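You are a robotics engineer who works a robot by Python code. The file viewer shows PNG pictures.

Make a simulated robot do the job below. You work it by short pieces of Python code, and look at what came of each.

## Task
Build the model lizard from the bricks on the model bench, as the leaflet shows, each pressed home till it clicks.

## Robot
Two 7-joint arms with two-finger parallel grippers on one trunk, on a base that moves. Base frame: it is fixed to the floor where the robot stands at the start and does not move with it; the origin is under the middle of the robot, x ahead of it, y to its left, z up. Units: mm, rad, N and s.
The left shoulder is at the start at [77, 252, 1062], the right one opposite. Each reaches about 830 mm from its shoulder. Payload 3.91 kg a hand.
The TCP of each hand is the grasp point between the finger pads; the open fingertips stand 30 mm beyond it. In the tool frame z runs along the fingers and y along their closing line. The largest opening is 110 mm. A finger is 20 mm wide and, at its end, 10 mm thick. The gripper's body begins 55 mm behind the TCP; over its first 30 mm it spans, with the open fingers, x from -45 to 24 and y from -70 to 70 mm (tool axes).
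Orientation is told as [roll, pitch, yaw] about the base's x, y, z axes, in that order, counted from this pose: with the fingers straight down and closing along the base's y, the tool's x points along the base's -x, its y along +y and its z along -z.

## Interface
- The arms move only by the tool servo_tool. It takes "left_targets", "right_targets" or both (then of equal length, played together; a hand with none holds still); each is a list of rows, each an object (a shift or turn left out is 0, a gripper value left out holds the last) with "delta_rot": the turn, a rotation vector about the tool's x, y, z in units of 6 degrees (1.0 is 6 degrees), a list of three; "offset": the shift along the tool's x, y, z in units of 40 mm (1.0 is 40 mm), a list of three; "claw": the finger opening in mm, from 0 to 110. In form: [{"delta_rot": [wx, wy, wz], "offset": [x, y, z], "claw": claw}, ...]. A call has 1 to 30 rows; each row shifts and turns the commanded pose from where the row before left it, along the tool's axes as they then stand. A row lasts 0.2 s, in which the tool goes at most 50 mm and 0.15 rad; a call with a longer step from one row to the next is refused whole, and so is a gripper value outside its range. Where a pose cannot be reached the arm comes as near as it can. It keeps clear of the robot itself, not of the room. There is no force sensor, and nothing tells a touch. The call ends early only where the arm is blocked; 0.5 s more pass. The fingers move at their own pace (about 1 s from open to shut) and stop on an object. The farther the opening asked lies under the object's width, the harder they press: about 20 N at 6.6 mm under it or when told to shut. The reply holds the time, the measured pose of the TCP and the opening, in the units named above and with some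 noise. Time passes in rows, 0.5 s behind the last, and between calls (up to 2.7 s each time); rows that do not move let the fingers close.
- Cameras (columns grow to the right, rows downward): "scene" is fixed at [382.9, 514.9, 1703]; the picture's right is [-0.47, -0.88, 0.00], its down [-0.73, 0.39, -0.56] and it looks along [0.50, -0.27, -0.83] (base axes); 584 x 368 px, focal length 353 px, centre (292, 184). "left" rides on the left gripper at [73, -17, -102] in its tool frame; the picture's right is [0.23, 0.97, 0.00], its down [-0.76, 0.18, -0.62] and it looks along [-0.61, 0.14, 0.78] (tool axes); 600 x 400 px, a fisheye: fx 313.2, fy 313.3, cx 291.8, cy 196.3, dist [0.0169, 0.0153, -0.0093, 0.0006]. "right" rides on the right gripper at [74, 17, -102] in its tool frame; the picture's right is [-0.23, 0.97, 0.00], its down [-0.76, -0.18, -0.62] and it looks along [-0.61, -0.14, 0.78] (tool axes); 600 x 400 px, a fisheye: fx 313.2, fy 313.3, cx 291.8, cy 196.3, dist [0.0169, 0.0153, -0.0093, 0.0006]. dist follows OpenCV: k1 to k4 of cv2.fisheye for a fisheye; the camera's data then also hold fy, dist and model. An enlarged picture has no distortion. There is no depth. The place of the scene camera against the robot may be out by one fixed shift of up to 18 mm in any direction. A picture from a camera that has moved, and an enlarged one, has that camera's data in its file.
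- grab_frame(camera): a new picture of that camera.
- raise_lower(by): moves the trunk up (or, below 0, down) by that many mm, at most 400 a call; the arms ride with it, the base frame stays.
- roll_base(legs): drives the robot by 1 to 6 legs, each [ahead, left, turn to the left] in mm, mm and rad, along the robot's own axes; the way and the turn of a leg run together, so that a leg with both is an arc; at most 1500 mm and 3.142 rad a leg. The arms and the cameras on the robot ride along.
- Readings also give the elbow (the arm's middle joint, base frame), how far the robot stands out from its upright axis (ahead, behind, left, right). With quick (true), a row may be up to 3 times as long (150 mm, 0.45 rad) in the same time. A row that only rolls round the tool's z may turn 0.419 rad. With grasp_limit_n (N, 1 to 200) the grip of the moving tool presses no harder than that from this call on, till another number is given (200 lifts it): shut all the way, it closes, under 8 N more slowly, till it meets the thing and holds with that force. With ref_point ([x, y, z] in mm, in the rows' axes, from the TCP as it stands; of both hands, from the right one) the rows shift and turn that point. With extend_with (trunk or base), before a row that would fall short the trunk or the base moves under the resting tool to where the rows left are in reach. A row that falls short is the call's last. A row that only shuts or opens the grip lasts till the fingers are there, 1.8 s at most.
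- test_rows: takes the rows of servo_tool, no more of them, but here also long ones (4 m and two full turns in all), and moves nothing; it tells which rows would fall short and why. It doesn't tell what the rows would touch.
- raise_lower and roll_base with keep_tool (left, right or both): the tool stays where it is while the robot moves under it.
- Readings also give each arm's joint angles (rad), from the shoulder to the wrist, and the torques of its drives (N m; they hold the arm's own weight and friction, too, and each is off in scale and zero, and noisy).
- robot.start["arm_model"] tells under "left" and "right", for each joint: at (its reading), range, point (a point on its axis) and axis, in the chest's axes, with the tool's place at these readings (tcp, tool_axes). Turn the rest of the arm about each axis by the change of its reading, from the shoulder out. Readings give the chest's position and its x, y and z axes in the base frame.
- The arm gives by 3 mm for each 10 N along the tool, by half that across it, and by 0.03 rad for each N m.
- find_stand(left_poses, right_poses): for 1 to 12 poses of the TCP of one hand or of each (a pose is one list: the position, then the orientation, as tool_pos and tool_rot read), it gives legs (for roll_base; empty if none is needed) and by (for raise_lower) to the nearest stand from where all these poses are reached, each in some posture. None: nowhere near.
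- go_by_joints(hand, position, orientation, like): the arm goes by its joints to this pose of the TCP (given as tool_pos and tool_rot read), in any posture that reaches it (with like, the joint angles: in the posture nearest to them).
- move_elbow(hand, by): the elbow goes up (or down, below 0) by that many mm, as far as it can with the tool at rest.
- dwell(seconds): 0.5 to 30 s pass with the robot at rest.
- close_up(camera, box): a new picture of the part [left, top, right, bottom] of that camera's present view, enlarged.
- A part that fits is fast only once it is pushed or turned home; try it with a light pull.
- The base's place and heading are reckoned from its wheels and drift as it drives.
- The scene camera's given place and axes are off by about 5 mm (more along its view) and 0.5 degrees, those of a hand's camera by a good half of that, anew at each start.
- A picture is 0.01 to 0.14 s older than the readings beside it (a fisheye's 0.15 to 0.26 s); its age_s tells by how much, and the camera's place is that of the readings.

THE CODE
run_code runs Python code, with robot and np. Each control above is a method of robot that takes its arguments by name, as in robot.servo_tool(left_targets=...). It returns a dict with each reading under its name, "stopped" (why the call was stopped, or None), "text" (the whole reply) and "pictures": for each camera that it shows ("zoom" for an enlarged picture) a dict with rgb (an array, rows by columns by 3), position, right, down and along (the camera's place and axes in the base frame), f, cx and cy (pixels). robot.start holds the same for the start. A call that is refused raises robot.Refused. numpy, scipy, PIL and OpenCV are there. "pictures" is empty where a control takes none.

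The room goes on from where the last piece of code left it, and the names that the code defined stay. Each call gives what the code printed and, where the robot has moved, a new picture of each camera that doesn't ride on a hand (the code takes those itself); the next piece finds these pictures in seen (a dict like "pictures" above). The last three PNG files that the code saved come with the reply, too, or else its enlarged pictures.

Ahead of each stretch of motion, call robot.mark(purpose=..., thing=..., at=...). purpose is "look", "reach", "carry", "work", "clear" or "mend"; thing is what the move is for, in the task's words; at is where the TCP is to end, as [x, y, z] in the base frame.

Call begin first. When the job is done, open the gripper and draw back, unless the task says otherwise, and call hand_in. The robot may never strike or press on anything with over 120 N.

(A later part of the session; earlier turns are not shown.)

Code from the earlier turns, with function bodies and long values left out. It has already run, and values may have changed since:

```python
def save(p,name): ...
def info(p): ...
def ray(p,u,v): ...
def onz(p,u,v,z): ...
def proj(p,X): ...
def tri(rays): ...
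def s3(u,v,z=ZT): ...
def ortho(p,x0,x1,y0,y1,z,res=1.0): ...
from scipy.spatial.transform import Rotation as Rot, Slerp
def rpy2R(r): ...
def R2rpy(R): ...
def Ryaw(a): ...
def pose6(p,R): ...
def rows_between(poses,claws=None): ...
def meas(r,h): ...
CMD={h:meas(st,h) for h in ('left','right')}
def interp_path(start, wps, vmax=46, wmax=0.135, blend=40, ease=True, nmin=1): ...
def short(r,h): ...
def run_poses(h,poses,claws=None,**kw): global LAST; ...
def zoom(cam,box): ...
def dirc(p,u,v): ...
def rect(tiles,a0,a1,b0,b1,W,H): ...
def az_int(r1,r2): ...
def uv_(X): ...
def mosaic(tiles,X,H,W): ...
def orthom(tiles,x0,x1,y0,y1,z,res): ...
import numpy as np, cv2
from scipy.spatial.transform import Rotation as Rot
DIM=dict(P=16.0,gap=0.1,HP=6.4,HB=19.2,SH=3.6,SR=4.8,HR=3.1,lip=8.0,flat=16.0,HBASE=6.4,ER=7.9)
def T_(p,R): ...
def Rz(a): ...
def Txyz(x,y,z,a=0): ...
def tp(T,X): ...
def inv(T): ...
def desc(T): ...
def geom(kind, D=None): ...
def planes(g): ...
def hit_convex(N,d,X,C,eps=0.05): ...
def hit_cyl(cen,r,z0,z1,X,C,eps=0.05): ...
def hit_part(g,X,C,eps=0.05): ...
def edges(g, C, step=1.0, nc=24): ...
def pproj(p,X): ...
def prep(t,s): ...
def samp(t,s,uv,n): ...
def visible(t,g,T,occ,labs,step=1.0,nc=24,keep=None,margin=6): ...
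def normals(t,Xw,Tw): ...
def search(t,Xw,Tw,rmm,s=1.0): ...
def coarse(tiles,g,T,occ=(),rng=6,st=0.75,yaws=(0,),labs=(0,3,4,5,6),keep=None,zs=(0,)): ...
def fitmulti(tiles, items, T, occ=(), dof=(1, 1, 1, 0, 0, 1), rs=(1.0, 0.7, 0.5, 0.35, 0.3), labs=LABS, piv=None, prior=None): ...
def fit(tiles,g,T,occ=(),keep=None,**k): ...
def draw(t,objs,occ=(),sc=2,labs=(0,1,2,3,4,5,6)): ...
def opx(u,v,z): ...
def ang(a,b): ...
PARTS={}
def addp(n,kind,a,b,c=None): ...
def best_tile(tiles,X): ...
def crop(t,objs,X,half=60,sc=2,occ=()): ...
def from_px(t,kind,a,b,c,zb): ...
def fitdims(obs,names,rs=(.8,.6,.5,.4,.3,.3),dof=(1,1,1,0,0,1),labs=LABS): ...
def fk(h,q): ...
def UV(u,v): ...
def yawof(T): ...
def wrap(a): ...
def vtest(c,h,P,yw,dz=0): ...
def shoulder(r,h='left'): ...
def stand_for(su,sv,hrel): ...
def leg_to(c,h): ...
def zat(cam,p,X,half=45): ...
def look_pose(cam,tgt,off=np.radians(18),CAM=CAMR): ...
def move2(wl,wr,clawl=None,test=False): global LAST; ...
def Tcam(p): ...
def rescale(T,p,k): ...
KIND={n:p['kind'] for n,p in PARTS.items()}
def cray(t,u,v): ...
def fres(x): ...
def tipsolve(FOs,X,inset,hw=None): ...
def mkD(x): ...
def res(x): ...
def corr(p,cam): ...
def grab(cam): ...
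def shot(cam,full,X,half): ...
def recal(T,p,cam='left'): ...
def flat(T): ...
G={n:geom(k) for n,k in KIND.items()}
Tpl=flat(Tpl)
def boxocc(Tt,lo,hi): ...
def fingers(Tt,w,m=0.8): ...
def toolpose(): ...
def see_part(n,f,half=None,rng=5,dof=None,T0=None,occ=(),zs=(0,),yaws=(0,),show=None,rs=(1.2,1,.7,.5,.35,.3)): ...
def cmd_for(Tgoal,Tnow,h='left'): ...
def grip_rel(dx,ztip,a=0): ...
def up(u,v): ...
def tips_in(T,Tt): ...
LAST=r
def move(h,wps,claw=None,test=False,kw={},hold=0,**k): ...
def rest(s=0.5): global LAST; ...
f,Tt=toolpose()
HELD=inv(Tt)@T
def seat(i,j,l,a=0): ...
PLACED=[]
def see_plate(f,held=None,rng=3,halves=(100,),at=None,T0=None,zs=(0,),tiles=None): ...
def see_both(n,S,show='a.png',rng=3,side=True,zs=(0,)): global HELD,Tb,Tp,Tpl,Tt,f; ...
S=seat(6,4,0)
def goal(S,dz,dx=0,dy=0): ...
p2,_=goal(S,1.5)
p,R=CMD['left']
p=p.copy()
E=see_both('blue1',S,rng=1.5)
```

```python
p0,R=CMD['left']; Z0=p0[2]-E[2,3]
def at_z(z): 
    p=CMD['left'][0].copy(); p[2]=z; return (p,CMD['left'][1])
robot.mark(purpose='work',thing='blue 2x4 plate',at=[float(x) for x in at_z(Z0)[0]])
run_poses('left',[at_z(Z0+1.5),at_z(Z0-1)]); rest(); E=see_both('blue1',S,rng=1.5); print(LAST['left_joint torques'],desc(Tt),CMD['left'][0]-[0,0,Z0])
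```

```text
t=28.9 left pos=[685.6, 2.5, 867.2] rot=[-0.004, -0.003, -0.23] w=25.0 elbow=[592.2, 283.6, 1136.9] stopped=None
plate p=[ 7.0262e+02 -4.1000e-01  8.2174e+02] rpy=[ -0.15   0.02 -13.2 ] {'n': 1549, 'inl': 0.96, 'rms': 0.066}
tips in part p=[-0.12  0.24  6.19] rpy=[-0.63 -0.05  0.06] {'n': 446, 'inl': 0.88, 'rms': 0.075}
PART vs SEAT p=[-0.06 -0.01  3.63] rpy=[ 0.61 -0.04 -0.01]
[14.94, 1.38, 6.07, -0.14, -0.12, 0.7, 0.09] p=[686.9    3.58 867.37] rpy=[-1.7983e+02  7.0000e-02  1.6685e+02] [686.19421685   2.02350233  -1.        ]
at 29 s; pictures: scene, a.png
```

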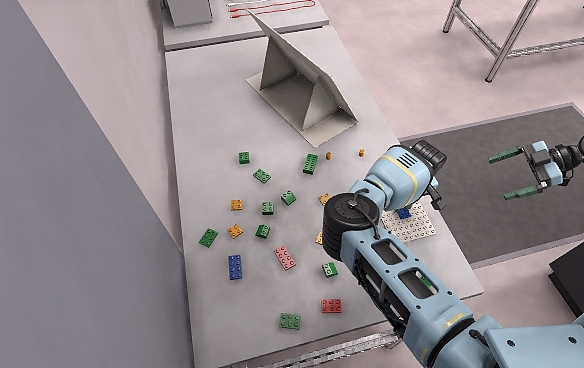

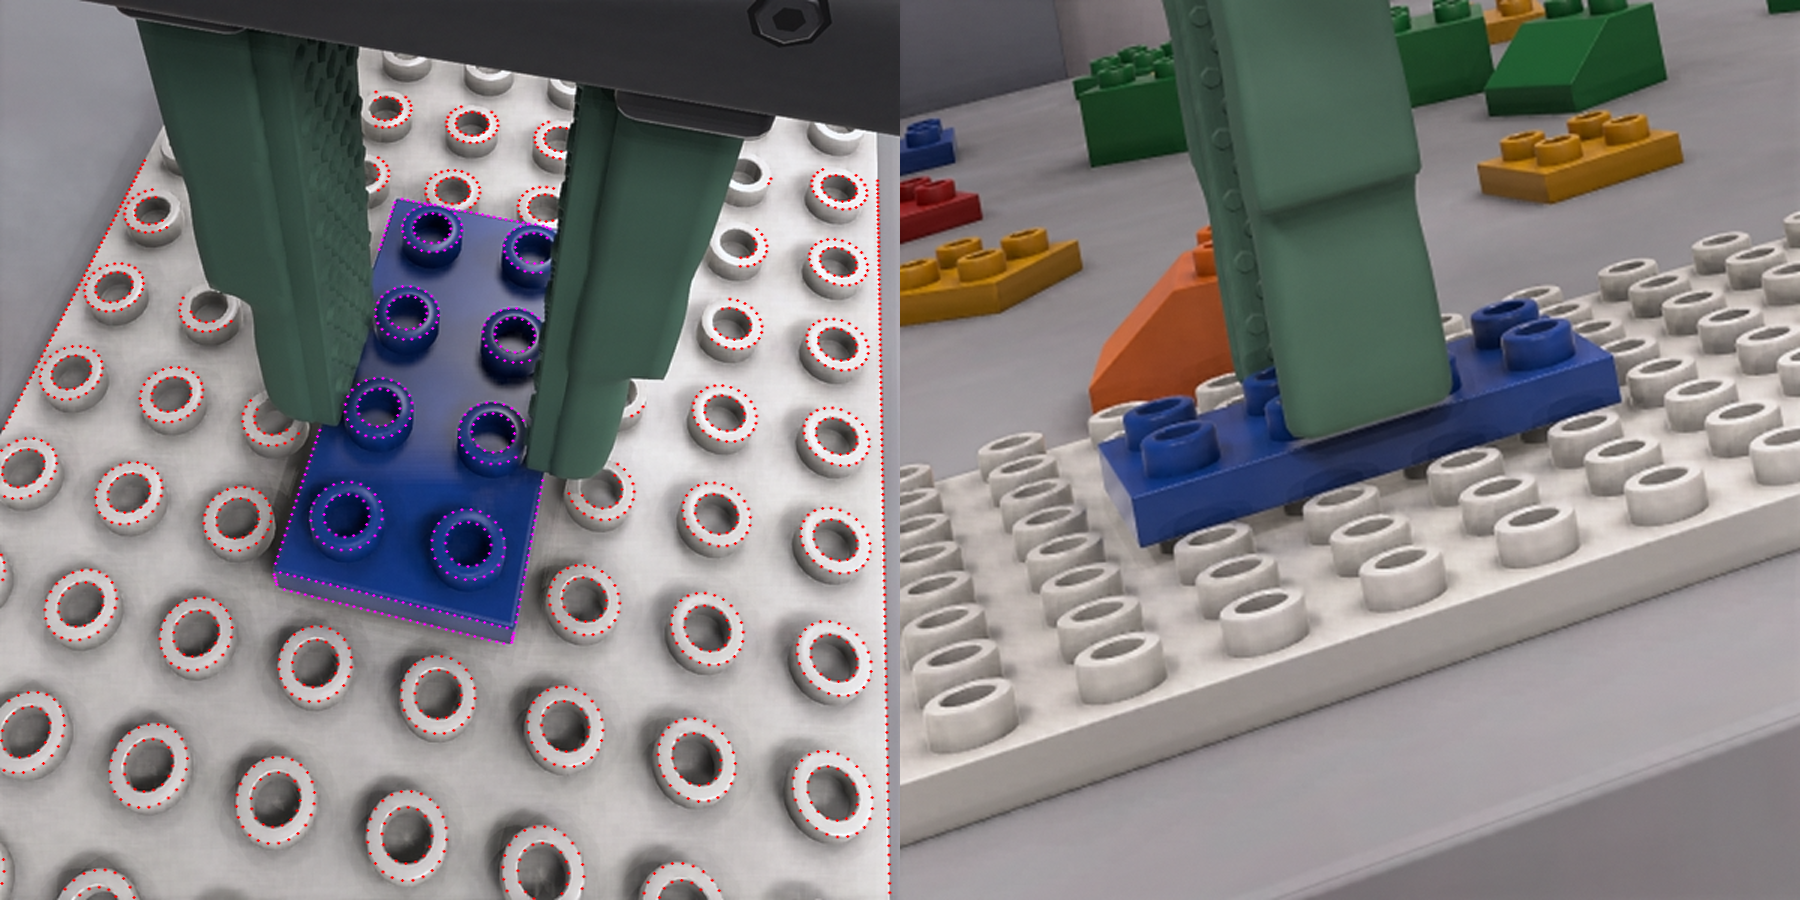

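```python
run_poses('left',[at_z(Z0-3),at_z(Z0-5)]); rest(); E=see_both('blue1',S,rng=1.5,zs=(0,)); print(LAST['left_joint torques'],desc(Tt),CMD['left'][0]-[0,0,Z0])
```

```text
t=30.3 left pos=[685.7, 2.3, 865.3] rot=[-0.001, 0.006, -0.227] w=25.0 elbow=[591.1, 285.8, 1137.3] stopped=None
plate p=[ 7.0089e+02 -6.0000e-02  8.2306e+02] rpy=[ -0.13   0.08 -13.28] {'n': 1471, 'inl': 0.96, 'rms': 0.066}
tips in part p=[-0.02  0.26  5.97] rpy=[-0.39 -0.75  0.1 ] {'n': 469, 'inl': 0.89, 'rms': 0.072}
PART vs SEAT p=[-0.13 -0.05  1.55] rpy=[0.56 1.1  0.02]
[13.81, 0.67, 5.06, -0.43, -0.42, 0.9, 0.15] p=[685.55   3.73 866.4 ] rpy=[179.96  -0.42 166.83] [686.19421685   2.02350233  -5.        ]
at 31 s; pictures: scene, a.png
```

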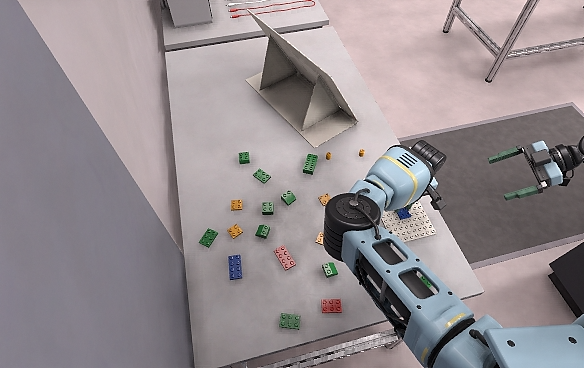

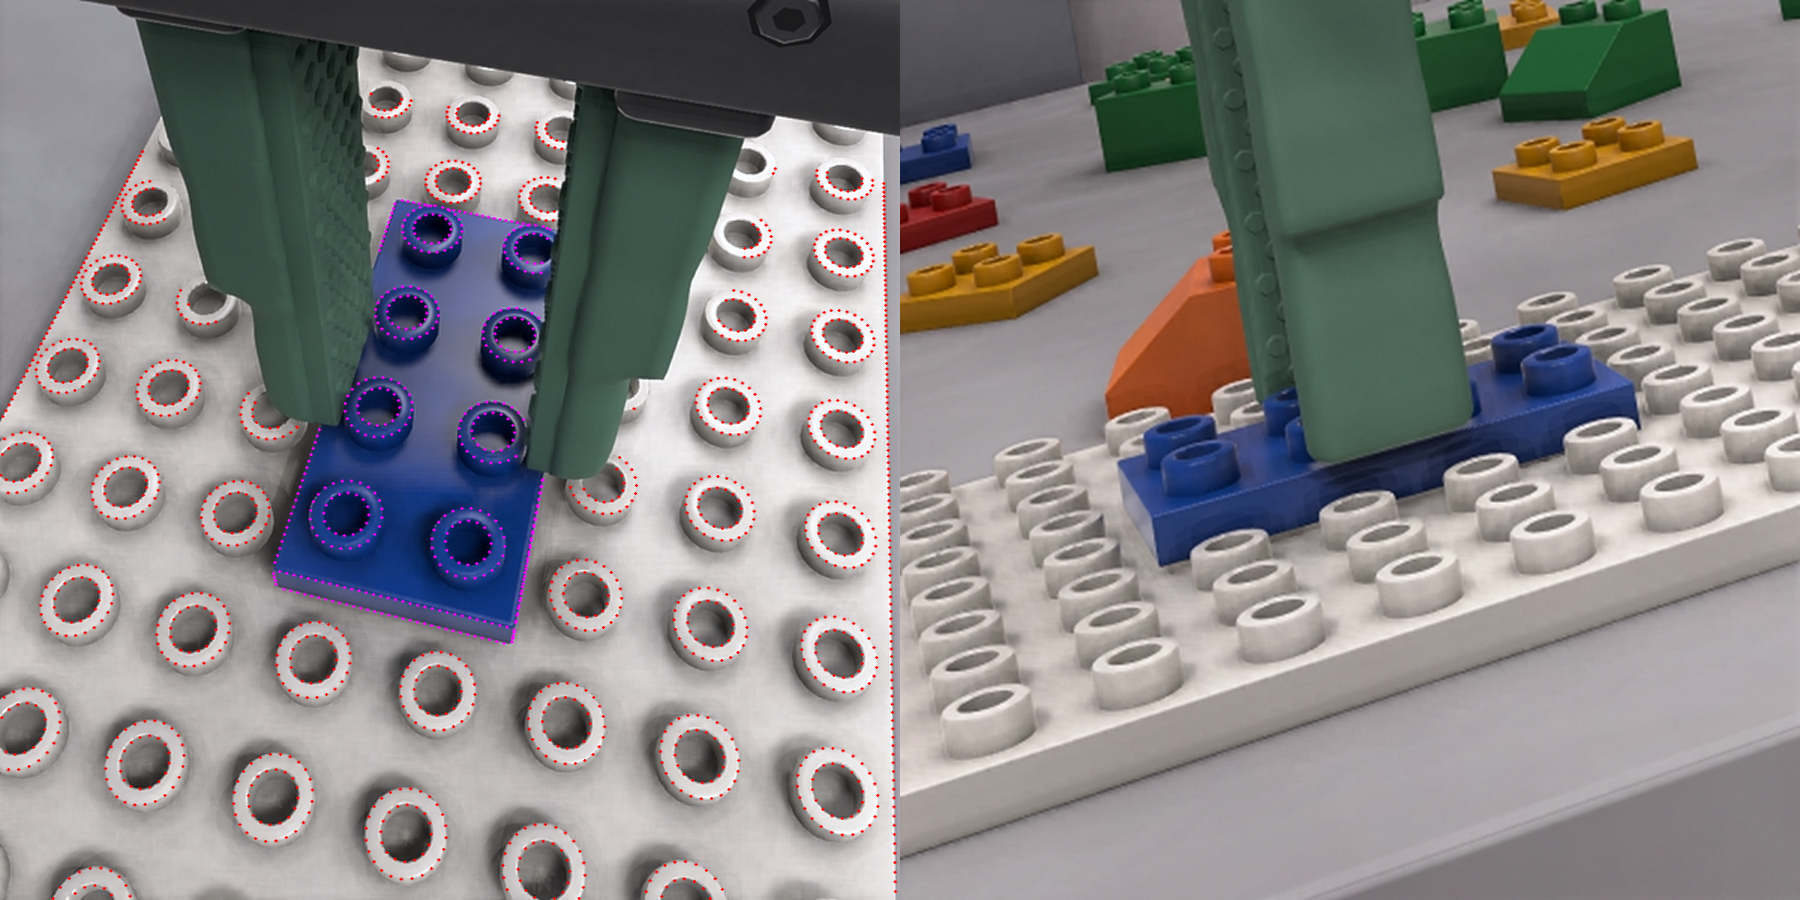

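```python
run_poses('left',[at_z(Z0-8),at_z(Z0-10.5)]); rest(); E=see_both('blue1',S,rng=1.5,zs=(0,)); print(LAST['left_joint torques'],desc(Tt),CMD['left'][0]-[0,0,Z0])
```

```text
t=31.4 left pos=[686.1, 2.2, 865.1] rot=[0.0, 0.0, -0.229] w=25.1 elbow=[592.6, 284.5, 1134.1] stopped=None
plate p=[ 7.0073e+02 -7.8000e-01  8.2359e+02] rpy=[ -0.04   0.19 -13.17] {'n': 1403, 'inl': 0.96, 'rms': 0.068}
tips in part p=[0.05 0.29 5.19] rpy=[ 0.27 -0.06  0.21] {'n': 466, 'inl': 0.89, 'rms': 0.069}
PART vs SEAT p=[-0.06 -0.07  0.47] rpy=[-0.09  0.   -0.02]
[10.19, 0.73, 2.45, -0.67, -0.13, 1.05, 0.17] p=[685.29   3.01 865.11] rpy=[ 1.7986e+02 -1.3000e-01  1.6702e+02] [686.19421685   2.02350233 -10.5       ]
at 32 s; pictures: scene, a.png
```

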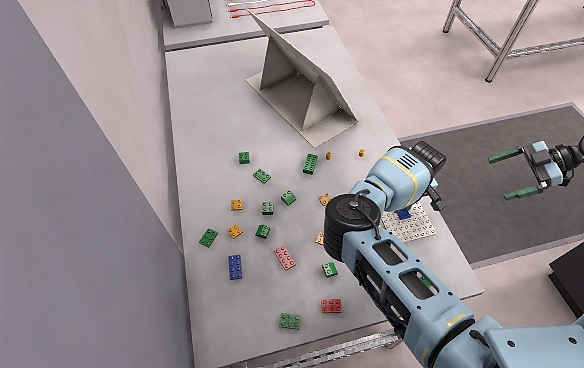

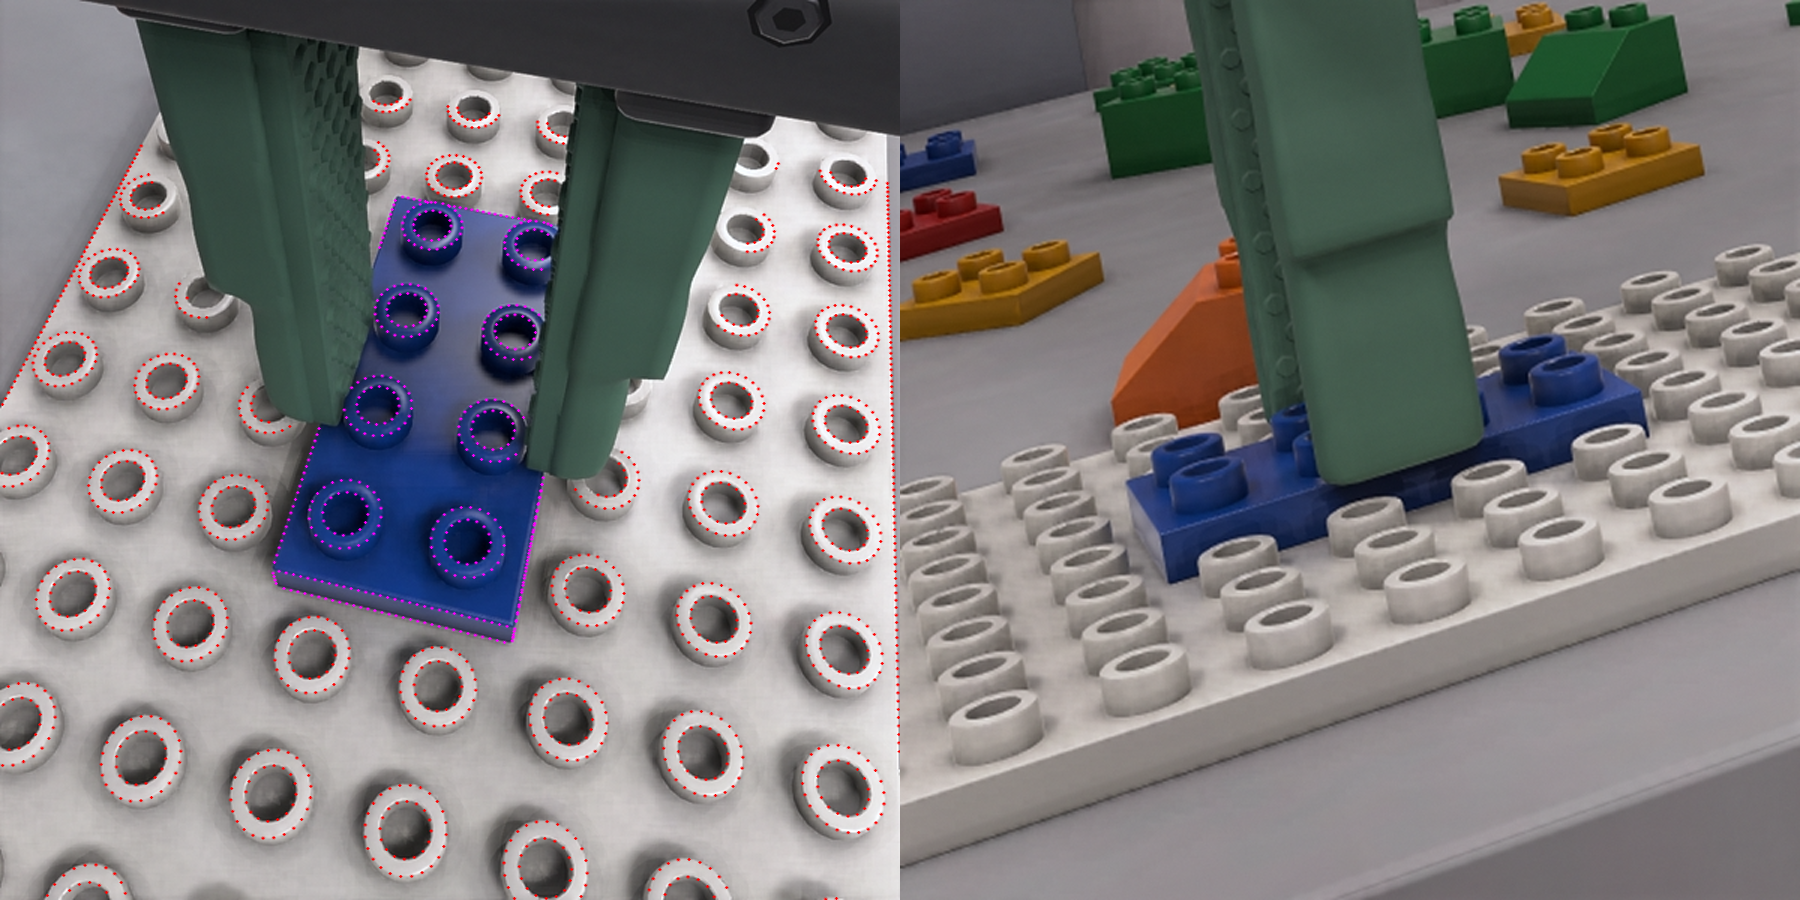

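```python
run_poses('left',[at_z(Z0-14)]); rest(); E=see_both('blue1',S,rng=1.5,zs=(0,)); print(LAST['left_joint torques'],desc(Tt),CMD['left'][0]-[0,0,Z0])
```

```text
t=32.4 left pos=[686.2, 2.1, 864.8] rot=[0.0, 0.0, -0.227] w=25.0 elbow=[592.8, 280.8, 1133.8] stopped=None
plate p=[700.74  -0.85 823.56] rpy=[ -0.05   0.16 -13.17] {'n': 1397, 'inl': 0.93, 'rms': 0.068}
tips in part p=[0.15 0.26 4.76] rpy=[ 0.25 -0.02  0.22] {'n': 464, 'inl': 0.89, 'rms': 0.068}
PART vs SEAT p=[-0.11 -0.03  0.62] rpy=[-0.03  0.02 -0.  ]
[8.85, 0.55, 2.03, -0.97, -0.37, 1.35, 0.05] p=[685.35   2.9  864.78] rpy=[ 1.7983e+02 -1.6000e-01  1.6704e+02] [686.19421685   2.02350233 -14.        ]
at 33 s; pictures: scene, a.png
```

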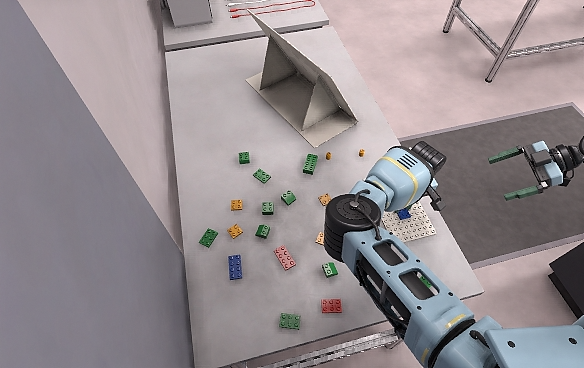

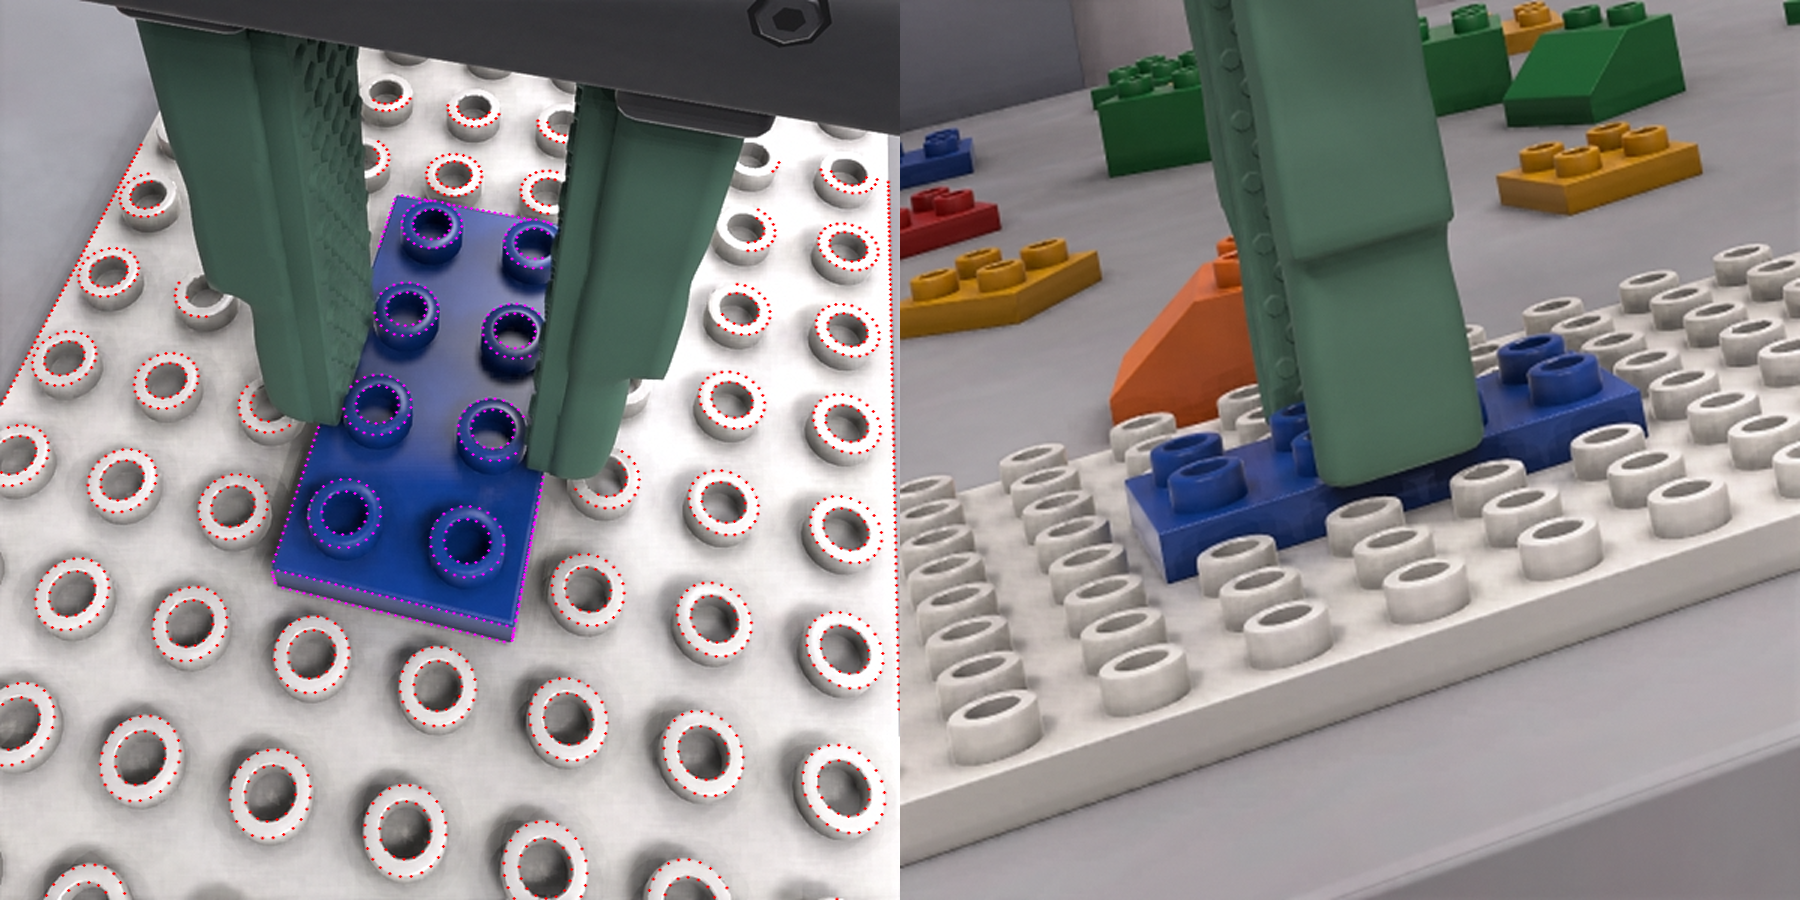

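```python
robot.mark(purpose='work',thing='blue 2x4 plate',at=[float(x) for x in at_z(Z0+2.5)[0]])
run_poses('left',[at_z(Z0-4),at_z(Z0+2.5)]); rest(); E=see_both('blue1',S,rng=1.5,zs=(0,)); print(LAST['left_joint torques'],desc(Tt),CMD['left'][0]-[0,0,Z0])
```

```text
t=34.4 left pos=[684.5, 2.0, 864.8] rot=[0.001, 0.004, -0.229] w=25.0 elbow=[592.3, 283.7, 1139.1] stopped=None
plate p=[700.69  -1.94 824.89] rpy=[ -0.24   0.32 -13.33] {'n': 1397, 'inl': 0.96, 'rms': 0.067}
tips in part p=[0.15 0.27 4.77] rpy=[ 0.26 -0.04  0.22] {'n': 466, 'inl': 0.89, 'rms': 0.071}
PART vs SEAT p=[-0.1  -0.03  0.61] rpy=[-0.06  0.01 -0.01]
[20.24, 1.03, 8.62, 0.63, -0.11, 0.18, 0.1] p=[685.45   1.99 866.15] rpy=[-179.96   -0.29  166.88] [686.19421685   2.02350233   2.5       ]
at 35 s; pictures: scene, a.png
```

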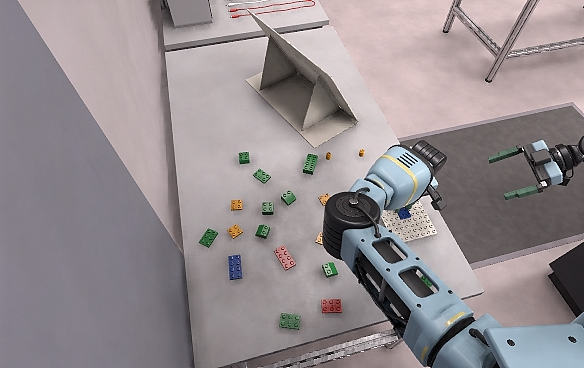

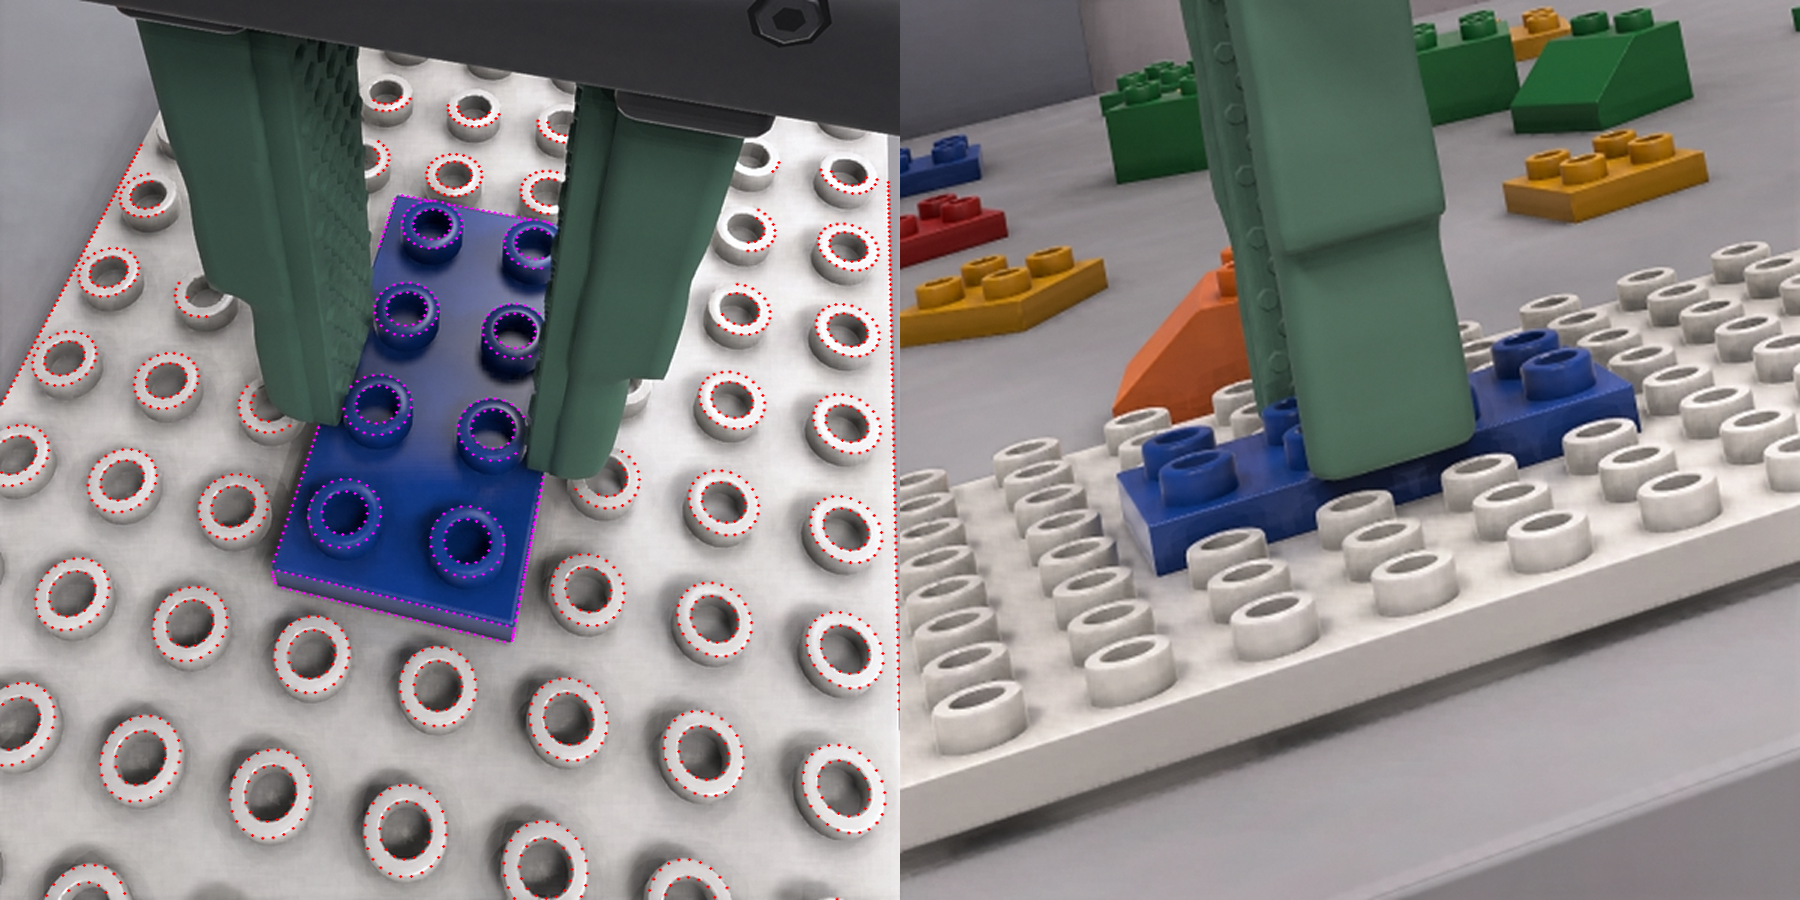

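```python
def flow(start,wps,vmax=46,wmax=0.138,blend=18,up=(.22,.42,.72),down=(.68,.36,.16)):
    pts=[start]+[(np.array(p,float),R) for p,R in wps]; dense=[]
    for (pa,Ra),(pb,Rb) in zip(pts,pts[1:]):
        rv=Rot.from_matrix(Ra.T@Rb).as_rotvec(); n=max(1,int(np.ceil(np.linalg.norm(pb-pa))),int(np.ceil(np.linalg.norm(rv)/.01)))
        Rk=Rot.from_matrix(Ra)*Rot.from_rotvec(np.outer(np.arange(n)/n,rv))
        dense+=[(pa+(pb-pa)*k/n,m) for k,m in enumerate(Rk.as_matrix())]
    dense.append(pts[-1]); P=np.array([d[0] for d in dense]); Rs=Rot.from_matrix(np.array([d[1] for d in dense])); Q=P.copy()
    for i in range(len(P)):
        w=min(int(blend),i,len(P)-1-i); Q[i]=P[i-w:i+w+1].mean(0)
    P=Q; dc=np.maximum(np.linalg.norm(np.diff(P,axis=0),axis=1)/vmax,(Rs[:-1].inv()*Rs[1:]).magnitude()/wmax)+1e-9
    s=np.r_[0,np.cumsum(dc)]; L=s[-1]
    for n in range(1,80):
        w=np.array([min(up[i] if i<len(up) else 1,down[::-1][n-1-i] if n-1-i<len(down) else 1) for i in range(n)])
        if w.sum()*1.04>=L: break
    ss=np.clip(np.cumsum(w)/w.sum()*L,0,L); sl=Slerp(s,Rs)
    out=[(np.array([np.interp(x,s,P[:,j]) for j in range(3)]),sl(x).as_matrix()) for x in ss]; out[-1]=pts[-1]; return out
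def check(poses,h='left',start=None):
    t=robot.test_rows(**{h+'_targets':rows_between([CMD[h]]+poses[:30])})['text']
    if 'every row' not in t: raise RuntimeError(t)
def fl(x): return [float(v) for v in x]
ZBENCH=821.6
def model_top():
    return max([Tpl[2,3]+10.5]+[Tpl[2,3]+S_[2,3]+G[n].get('H')+4.5 for n,S_ in PLACED])
def turn_via(Ra,Rb,sign=None):
    ya,yb=R2rpy(Ra)[2],R2rpy(Rb)[2]; d=wrap(yb-ya)
    if sign and np.sign(d)!=sign: d+=sign*2*np.pi
    return ya,d
def transit(pa,Ra,pb,Rb,za,zb,via=None,sign=None):
    ya,d=turn_via(Ra,Rb,sign); A=np.r_[pa[:2],za]; B=np.r_[pb[:2],zb]
    M=(A+B)/2 if via is None else np.r_[via,(za+zb)/2]; fr_=np.linalg.norm(M-A)/(np.linalg.norm(M-A)+np.linalg.norm(B-M))
    return [(A,Ra),(M,Ryaw(ya+d*fr_)),(B,Rb),(pb,Rb)]
def reach(n,Gr,thing,w=38,pre=None,wrel=34,via=None,sign=None,hover=13,test=False):
    # set down/let go (pre = z to go back to), then flow to the hover above part n
    global f,Tt
    poses=[];claws=[]; start=CMD['left']
    if pre is not None: start=at_z(pre)
    T=PARTS[n]['T'].copy(); T[2,3]=ZBENCH; Tg=T@Gr; pb=Tg[:3,3]+[0,0,hover]; Rb=Tg[:3,:3]
    za=max(model_top()+30+20,start[0][2]+28,ZBENCH+24+30+22); zb=max(ZBENCH+24+30+22,pb[2]+18)
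    path=flow(start,transit(start[0],start[1],pb,Rb,za,zb,via,sign)); check(path)
    if test: print('ok',len(path)); return
    if pre is not None:
        robot.mark(purpose='clear',thing=LASTTHING,at=fl(start[0])); run_poses('left',[start,start],[None,wrel])
    robot.mark(purpose='reach',thing=thing,at=fl(Tg[:3,3]))
    r=run_poses('left',path,[None]*3+[w]*(len(path)-3)); print('elbow uv',uv_(r['left_elbow']),'q',r['left_joint angles']); rest()
    return look_part(n,Gr)
def look_part(n,Gr,rng=5):
    global f,Tt
    f,Tt=toolpose(); T0=PARTS[n]['T'].copy(); T0[2,3]=ZBENCH
    T,q,t=see_part(n,f,T0=T0,rng=rng,zs=(-1.5,0,1.5),yaws=np.radians([-1.5,0,1.5]) if KIND[n][0]!='round' else (0,),show='a.png')
    print(n,desc(T),q,'moved',(T[:3,3]-T0[:3,3]).round(1)); print('tips in part',desc(tips_in(T,Tt)))
    if q['inl']>0.7: PARTS[n]['T']=T
    return q['inl']>0.7
PLACED.append(('blue1',S@Txyz(0,0,0.3))); LASTTHING='blue 2x4 plate'
GST=grip_rel(0,DIM['HP']+1.0)
ok=reach('blue2',GST,'second blue 2x4 plate',pre=Z0-0.9)
```

```text
t=35.5 left pos=[685.2, 1.6, 862.5] rot=[-0.001, 0.002, -0.229] w=33.9 elbow=[595.3, 284.8, 1138.5] stopped=None
t=39.7 left pos=[752.1, 483.4, 871.7] rot=[-0.002, 0.0, -0.332] w=37.9 elbow=[484.3, 545.5, 1202.3] stopped=None
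elbow uv [-59. 596.] q [1.349, 1.398, -1.632, 1.293, 1.639, -1.082, -0.009]
blue2 p=[754.25 484.84 823.15] rpy=[  0.     0.   -19.17] {'n': 620, 'inl': 0.91, 'rms': 0.077} moved [1.  1.  1.6]
tips in part p=[ 0.54 -0.26 19.34] rpy=[-0.    0.03  0.07]
at 40 s; pictures: scene, a.png
```

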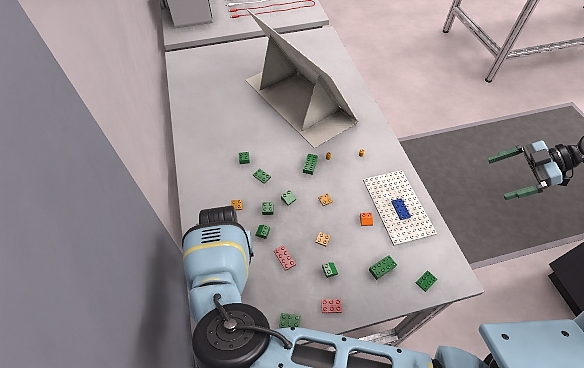

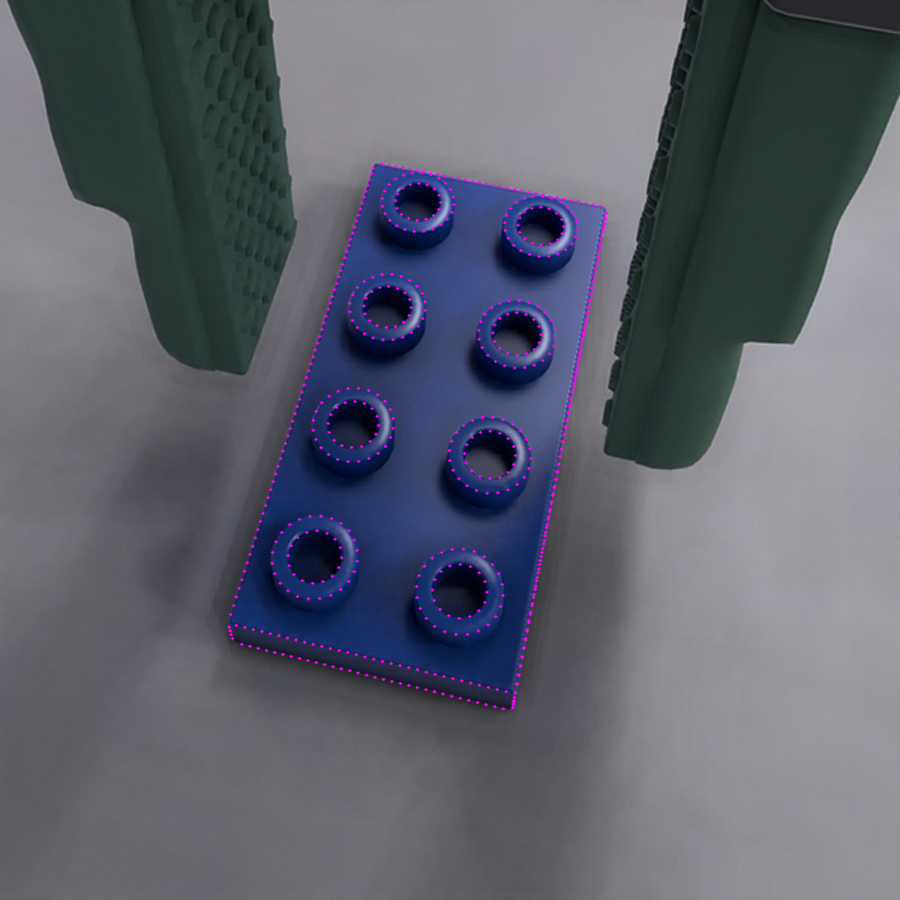

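```python
def grasp(n,Gr,thing,wexp):
    global HELD,LASTTHING,f,Tt
    T=PARTS[n]['T']; p,R=cmd_for(T@Gr,Tt); p0=CMD['left'][0]; LASTTHING=thing
    robot.mark(purpose='reach',thing=thing,at=fl(p))
    mid=np.r_[p[:2],p[2]+0.35*(p0[2]-p[2])]
    r=run_poses('left',[(mid,R),(p,R),(p,R),(p,R)],[None,None,None,0])
    f,Tt=toolpose(); T,q,t=see_part(n,f,T0=Tt@inv(Gr),rng=2.4,dof=(1,1,1,1,1,int(KIND[n][0]!='round')),show='b.png'); HELD=inv(Tt)@T
    print('tips in part',desc(tips_in(T,Tt)),q)
    return abs(r['left_gripper_width']-wexp)<1.2 and q['inl']>0.6
def carry(n,S,via=None,sign=None,dz=7.5,dx=0,dy=0,test=False):
    Tg=Tpl@S@Txyz(dx,dy,dz)@inv(HELD); pb,Rb=cmd_for(Tg,Tt); pa,Ra=CMD['left']
    drop=HELD[2,3]   # TCP above the part's bottom
    za=max(ZBENCH+24+20+drop,pa[2]+30); zb=max(model_top()+drop+18,pb[2]+18,za-5)
    za=max(za,(za+zb)/2-10)
    path=flow(CMD['left'],transit(pa,Ra,pb,Rb,za,zb,via,sign)); check(path)
    if test: print('ok',len(path)); return
    robot.mark(purpose='carry',thing=LASTTHING,at=fl(pb))
    r=run_poses('left',path); print('q',r['left_joint angles']); rest()
    return see_both(n,S,rng=4.5)
Tpl[2,3]=821.6
S=seat(10,4,0)
if grasp('blue2',GST,'second blue 2x4 plate',25.0): E=carry('blue2',S)
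```

```text
t=41.4 left pos=[752.2, 483.7, 859.5] rot=[-0.002, 0.0, -0.332] w=24.4 elbow=[485.2, 537.4, 1198.6] stopped=None
tips in part p=[-0.19  0.29  7.28] rpy=[ 0.11 -0.3   0.06] {'n': 459, 'inl': 0.88, 'rms': 0.078}
t=45.1 left pos=[746.8, -14.1, 871.2] rot=[0.0, -0.004, -0.232] w=24.4 elbow=[593.9, 241.5, 1143.1] stopped=None
q [1.473, 0.382, -1.588, 1.037, 1.386, -1.312, 0.894]
plate p=[701.42  -1.41 822.17] rpy=[ -0.16   0.16 -13.35] {'n': 1724, 'inl': 0.96, 'rms': 0.067}
tips in part p=[-0.46  0.29  7.74] rpy=[ 0.09 -0.01  0.04] {'n': 460, 'inl': 0.89, 'rms': 0.085}
PART vs SEAT p=[0.48 0.07 6.34] rpy=[ 0.09 -0.2  -0.09]
at 46 s; pictures: scene, b.png, a.png
```

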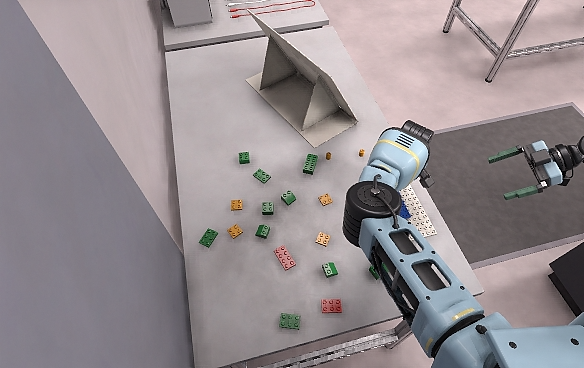

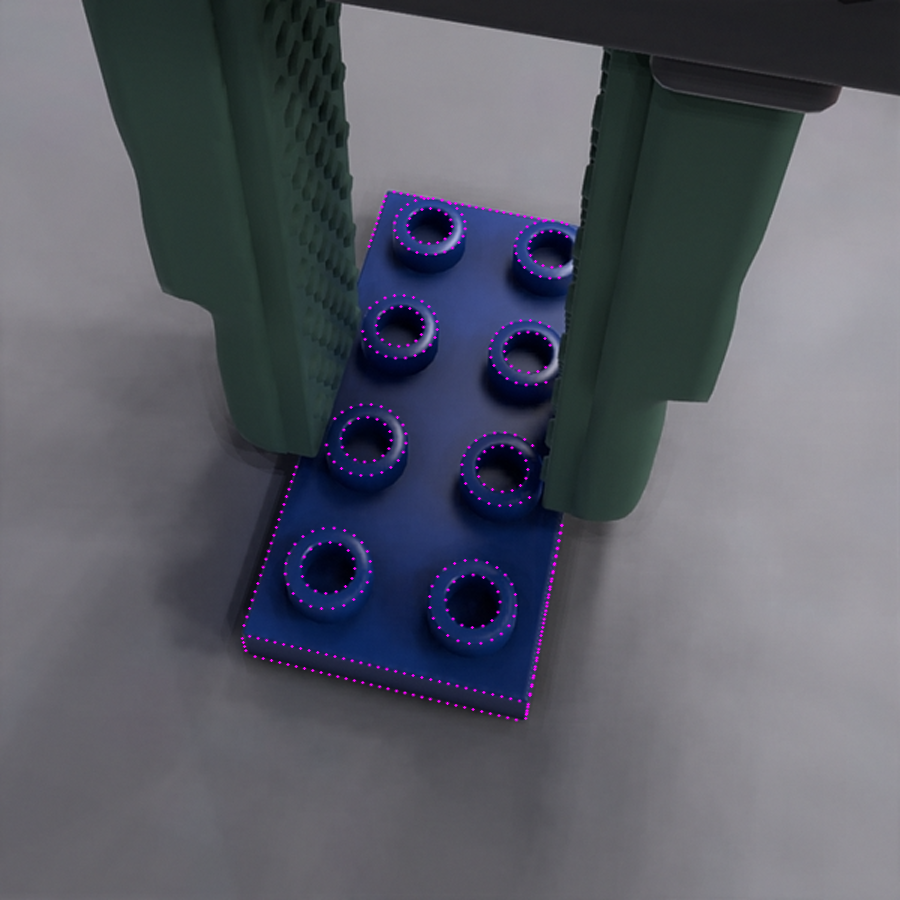

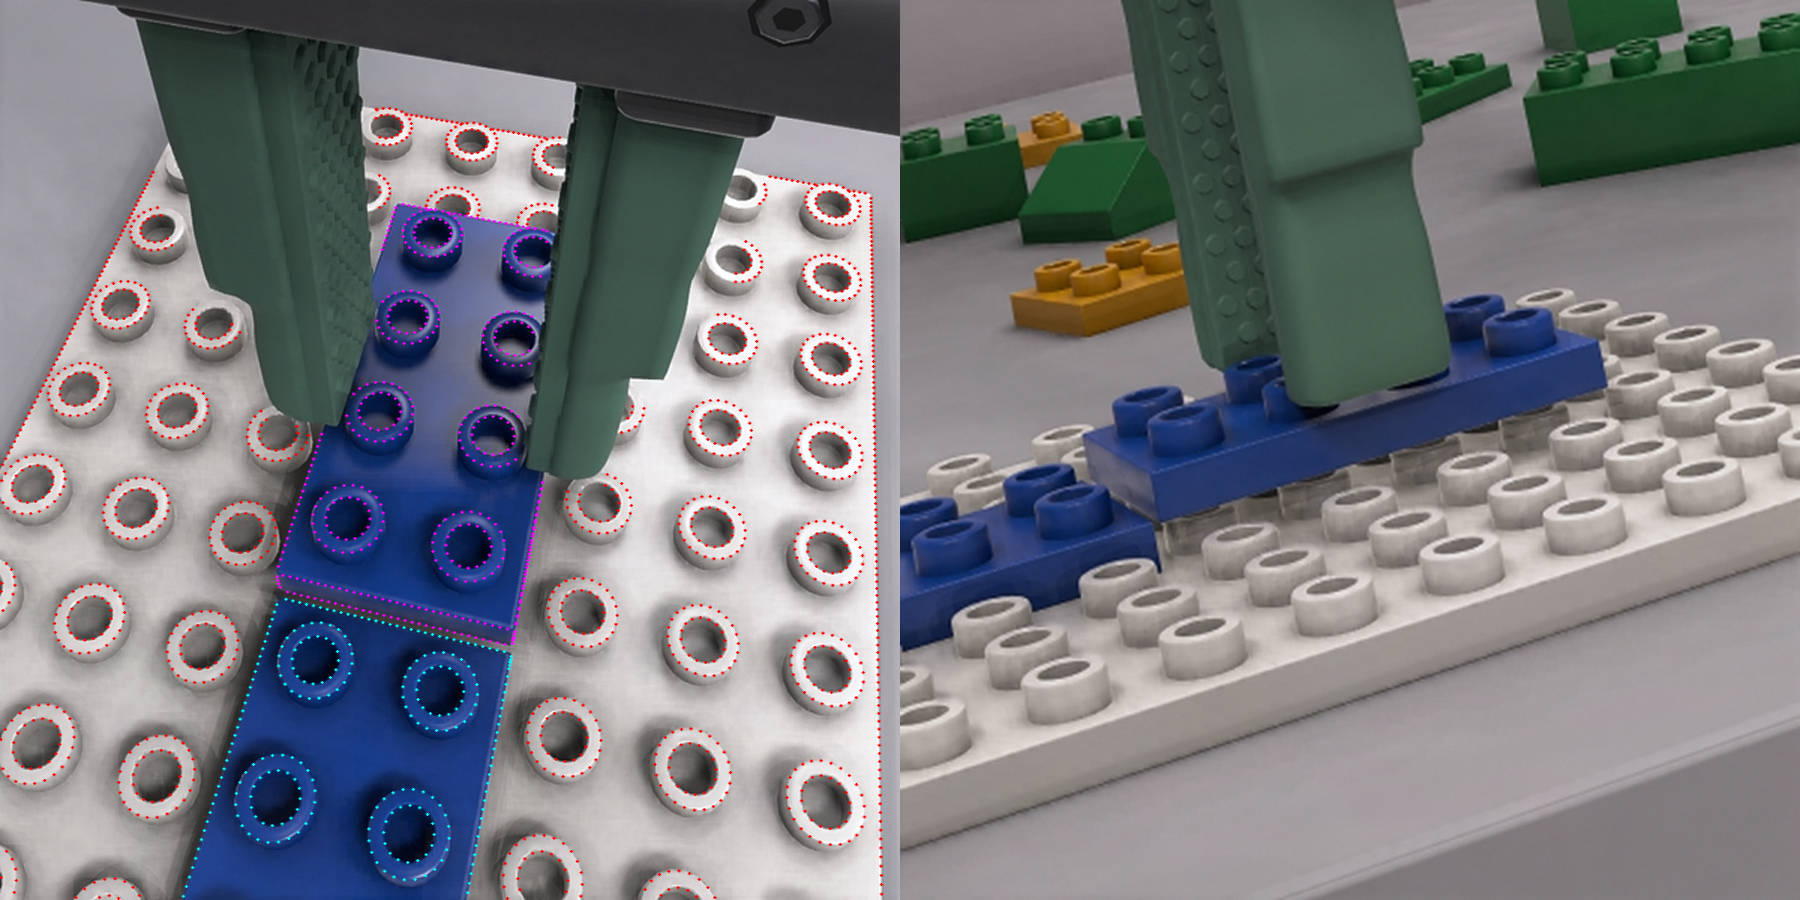

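```python
def enter(n,S,zc=2.8,dx=0,dy=0):
    global Z0
    z=max(E[2,3],5.2); pa,R=goal(S,(z+5.4)/2,dx,dy); pb,_=goal(S,5.0,dx,dy); pc,_=goal(S,zc,dx,dy); Z0=pc[2]-zc
    robot.mark(purpose='work',thing=LASTTHING,at=fl(goal(S,0)[0]))
    run_poses('left',[(pa,R),(pb,R),(pc,R)]); rest(); return see_both(n,S,rng=1.5)
def entered(E):
    e=np.degrees(Rot.from_matrix(E[:3,:3]).as_euler('xyz')); return E[2,3]<4.25 and np.hypot(E[0,3],E[1,3])<0.45 and abs(e[2])<0.8
E=enter('blue2',S); print(entered(E))
```

```text
t=46.4 left pos=[748.6, -13.9, 868.7] rot=[0.0, -0.004, -0.232] w=24.4 elbow=[593.5, 238.7, 1141.7] stopped=None
plate p=[701.13  -1.48 822.36] rpy=[ -0.12   0.18 -13.3 ] {'n': 1713, 'inl': 0.96, 'rms': 0.067}
tips in part p=[-0.48  0.25  7.38] rpy=[ 0.22 -0.13  0.  ] {'n': 455, 'inl': 0.86, 'rms': 0.087}
PART vs SEAT p=[0.13 0.01 3.78] rpy=[-0.03 -0.06 -0.  ]
True
at 47 s; pictures: scene, a.png
```

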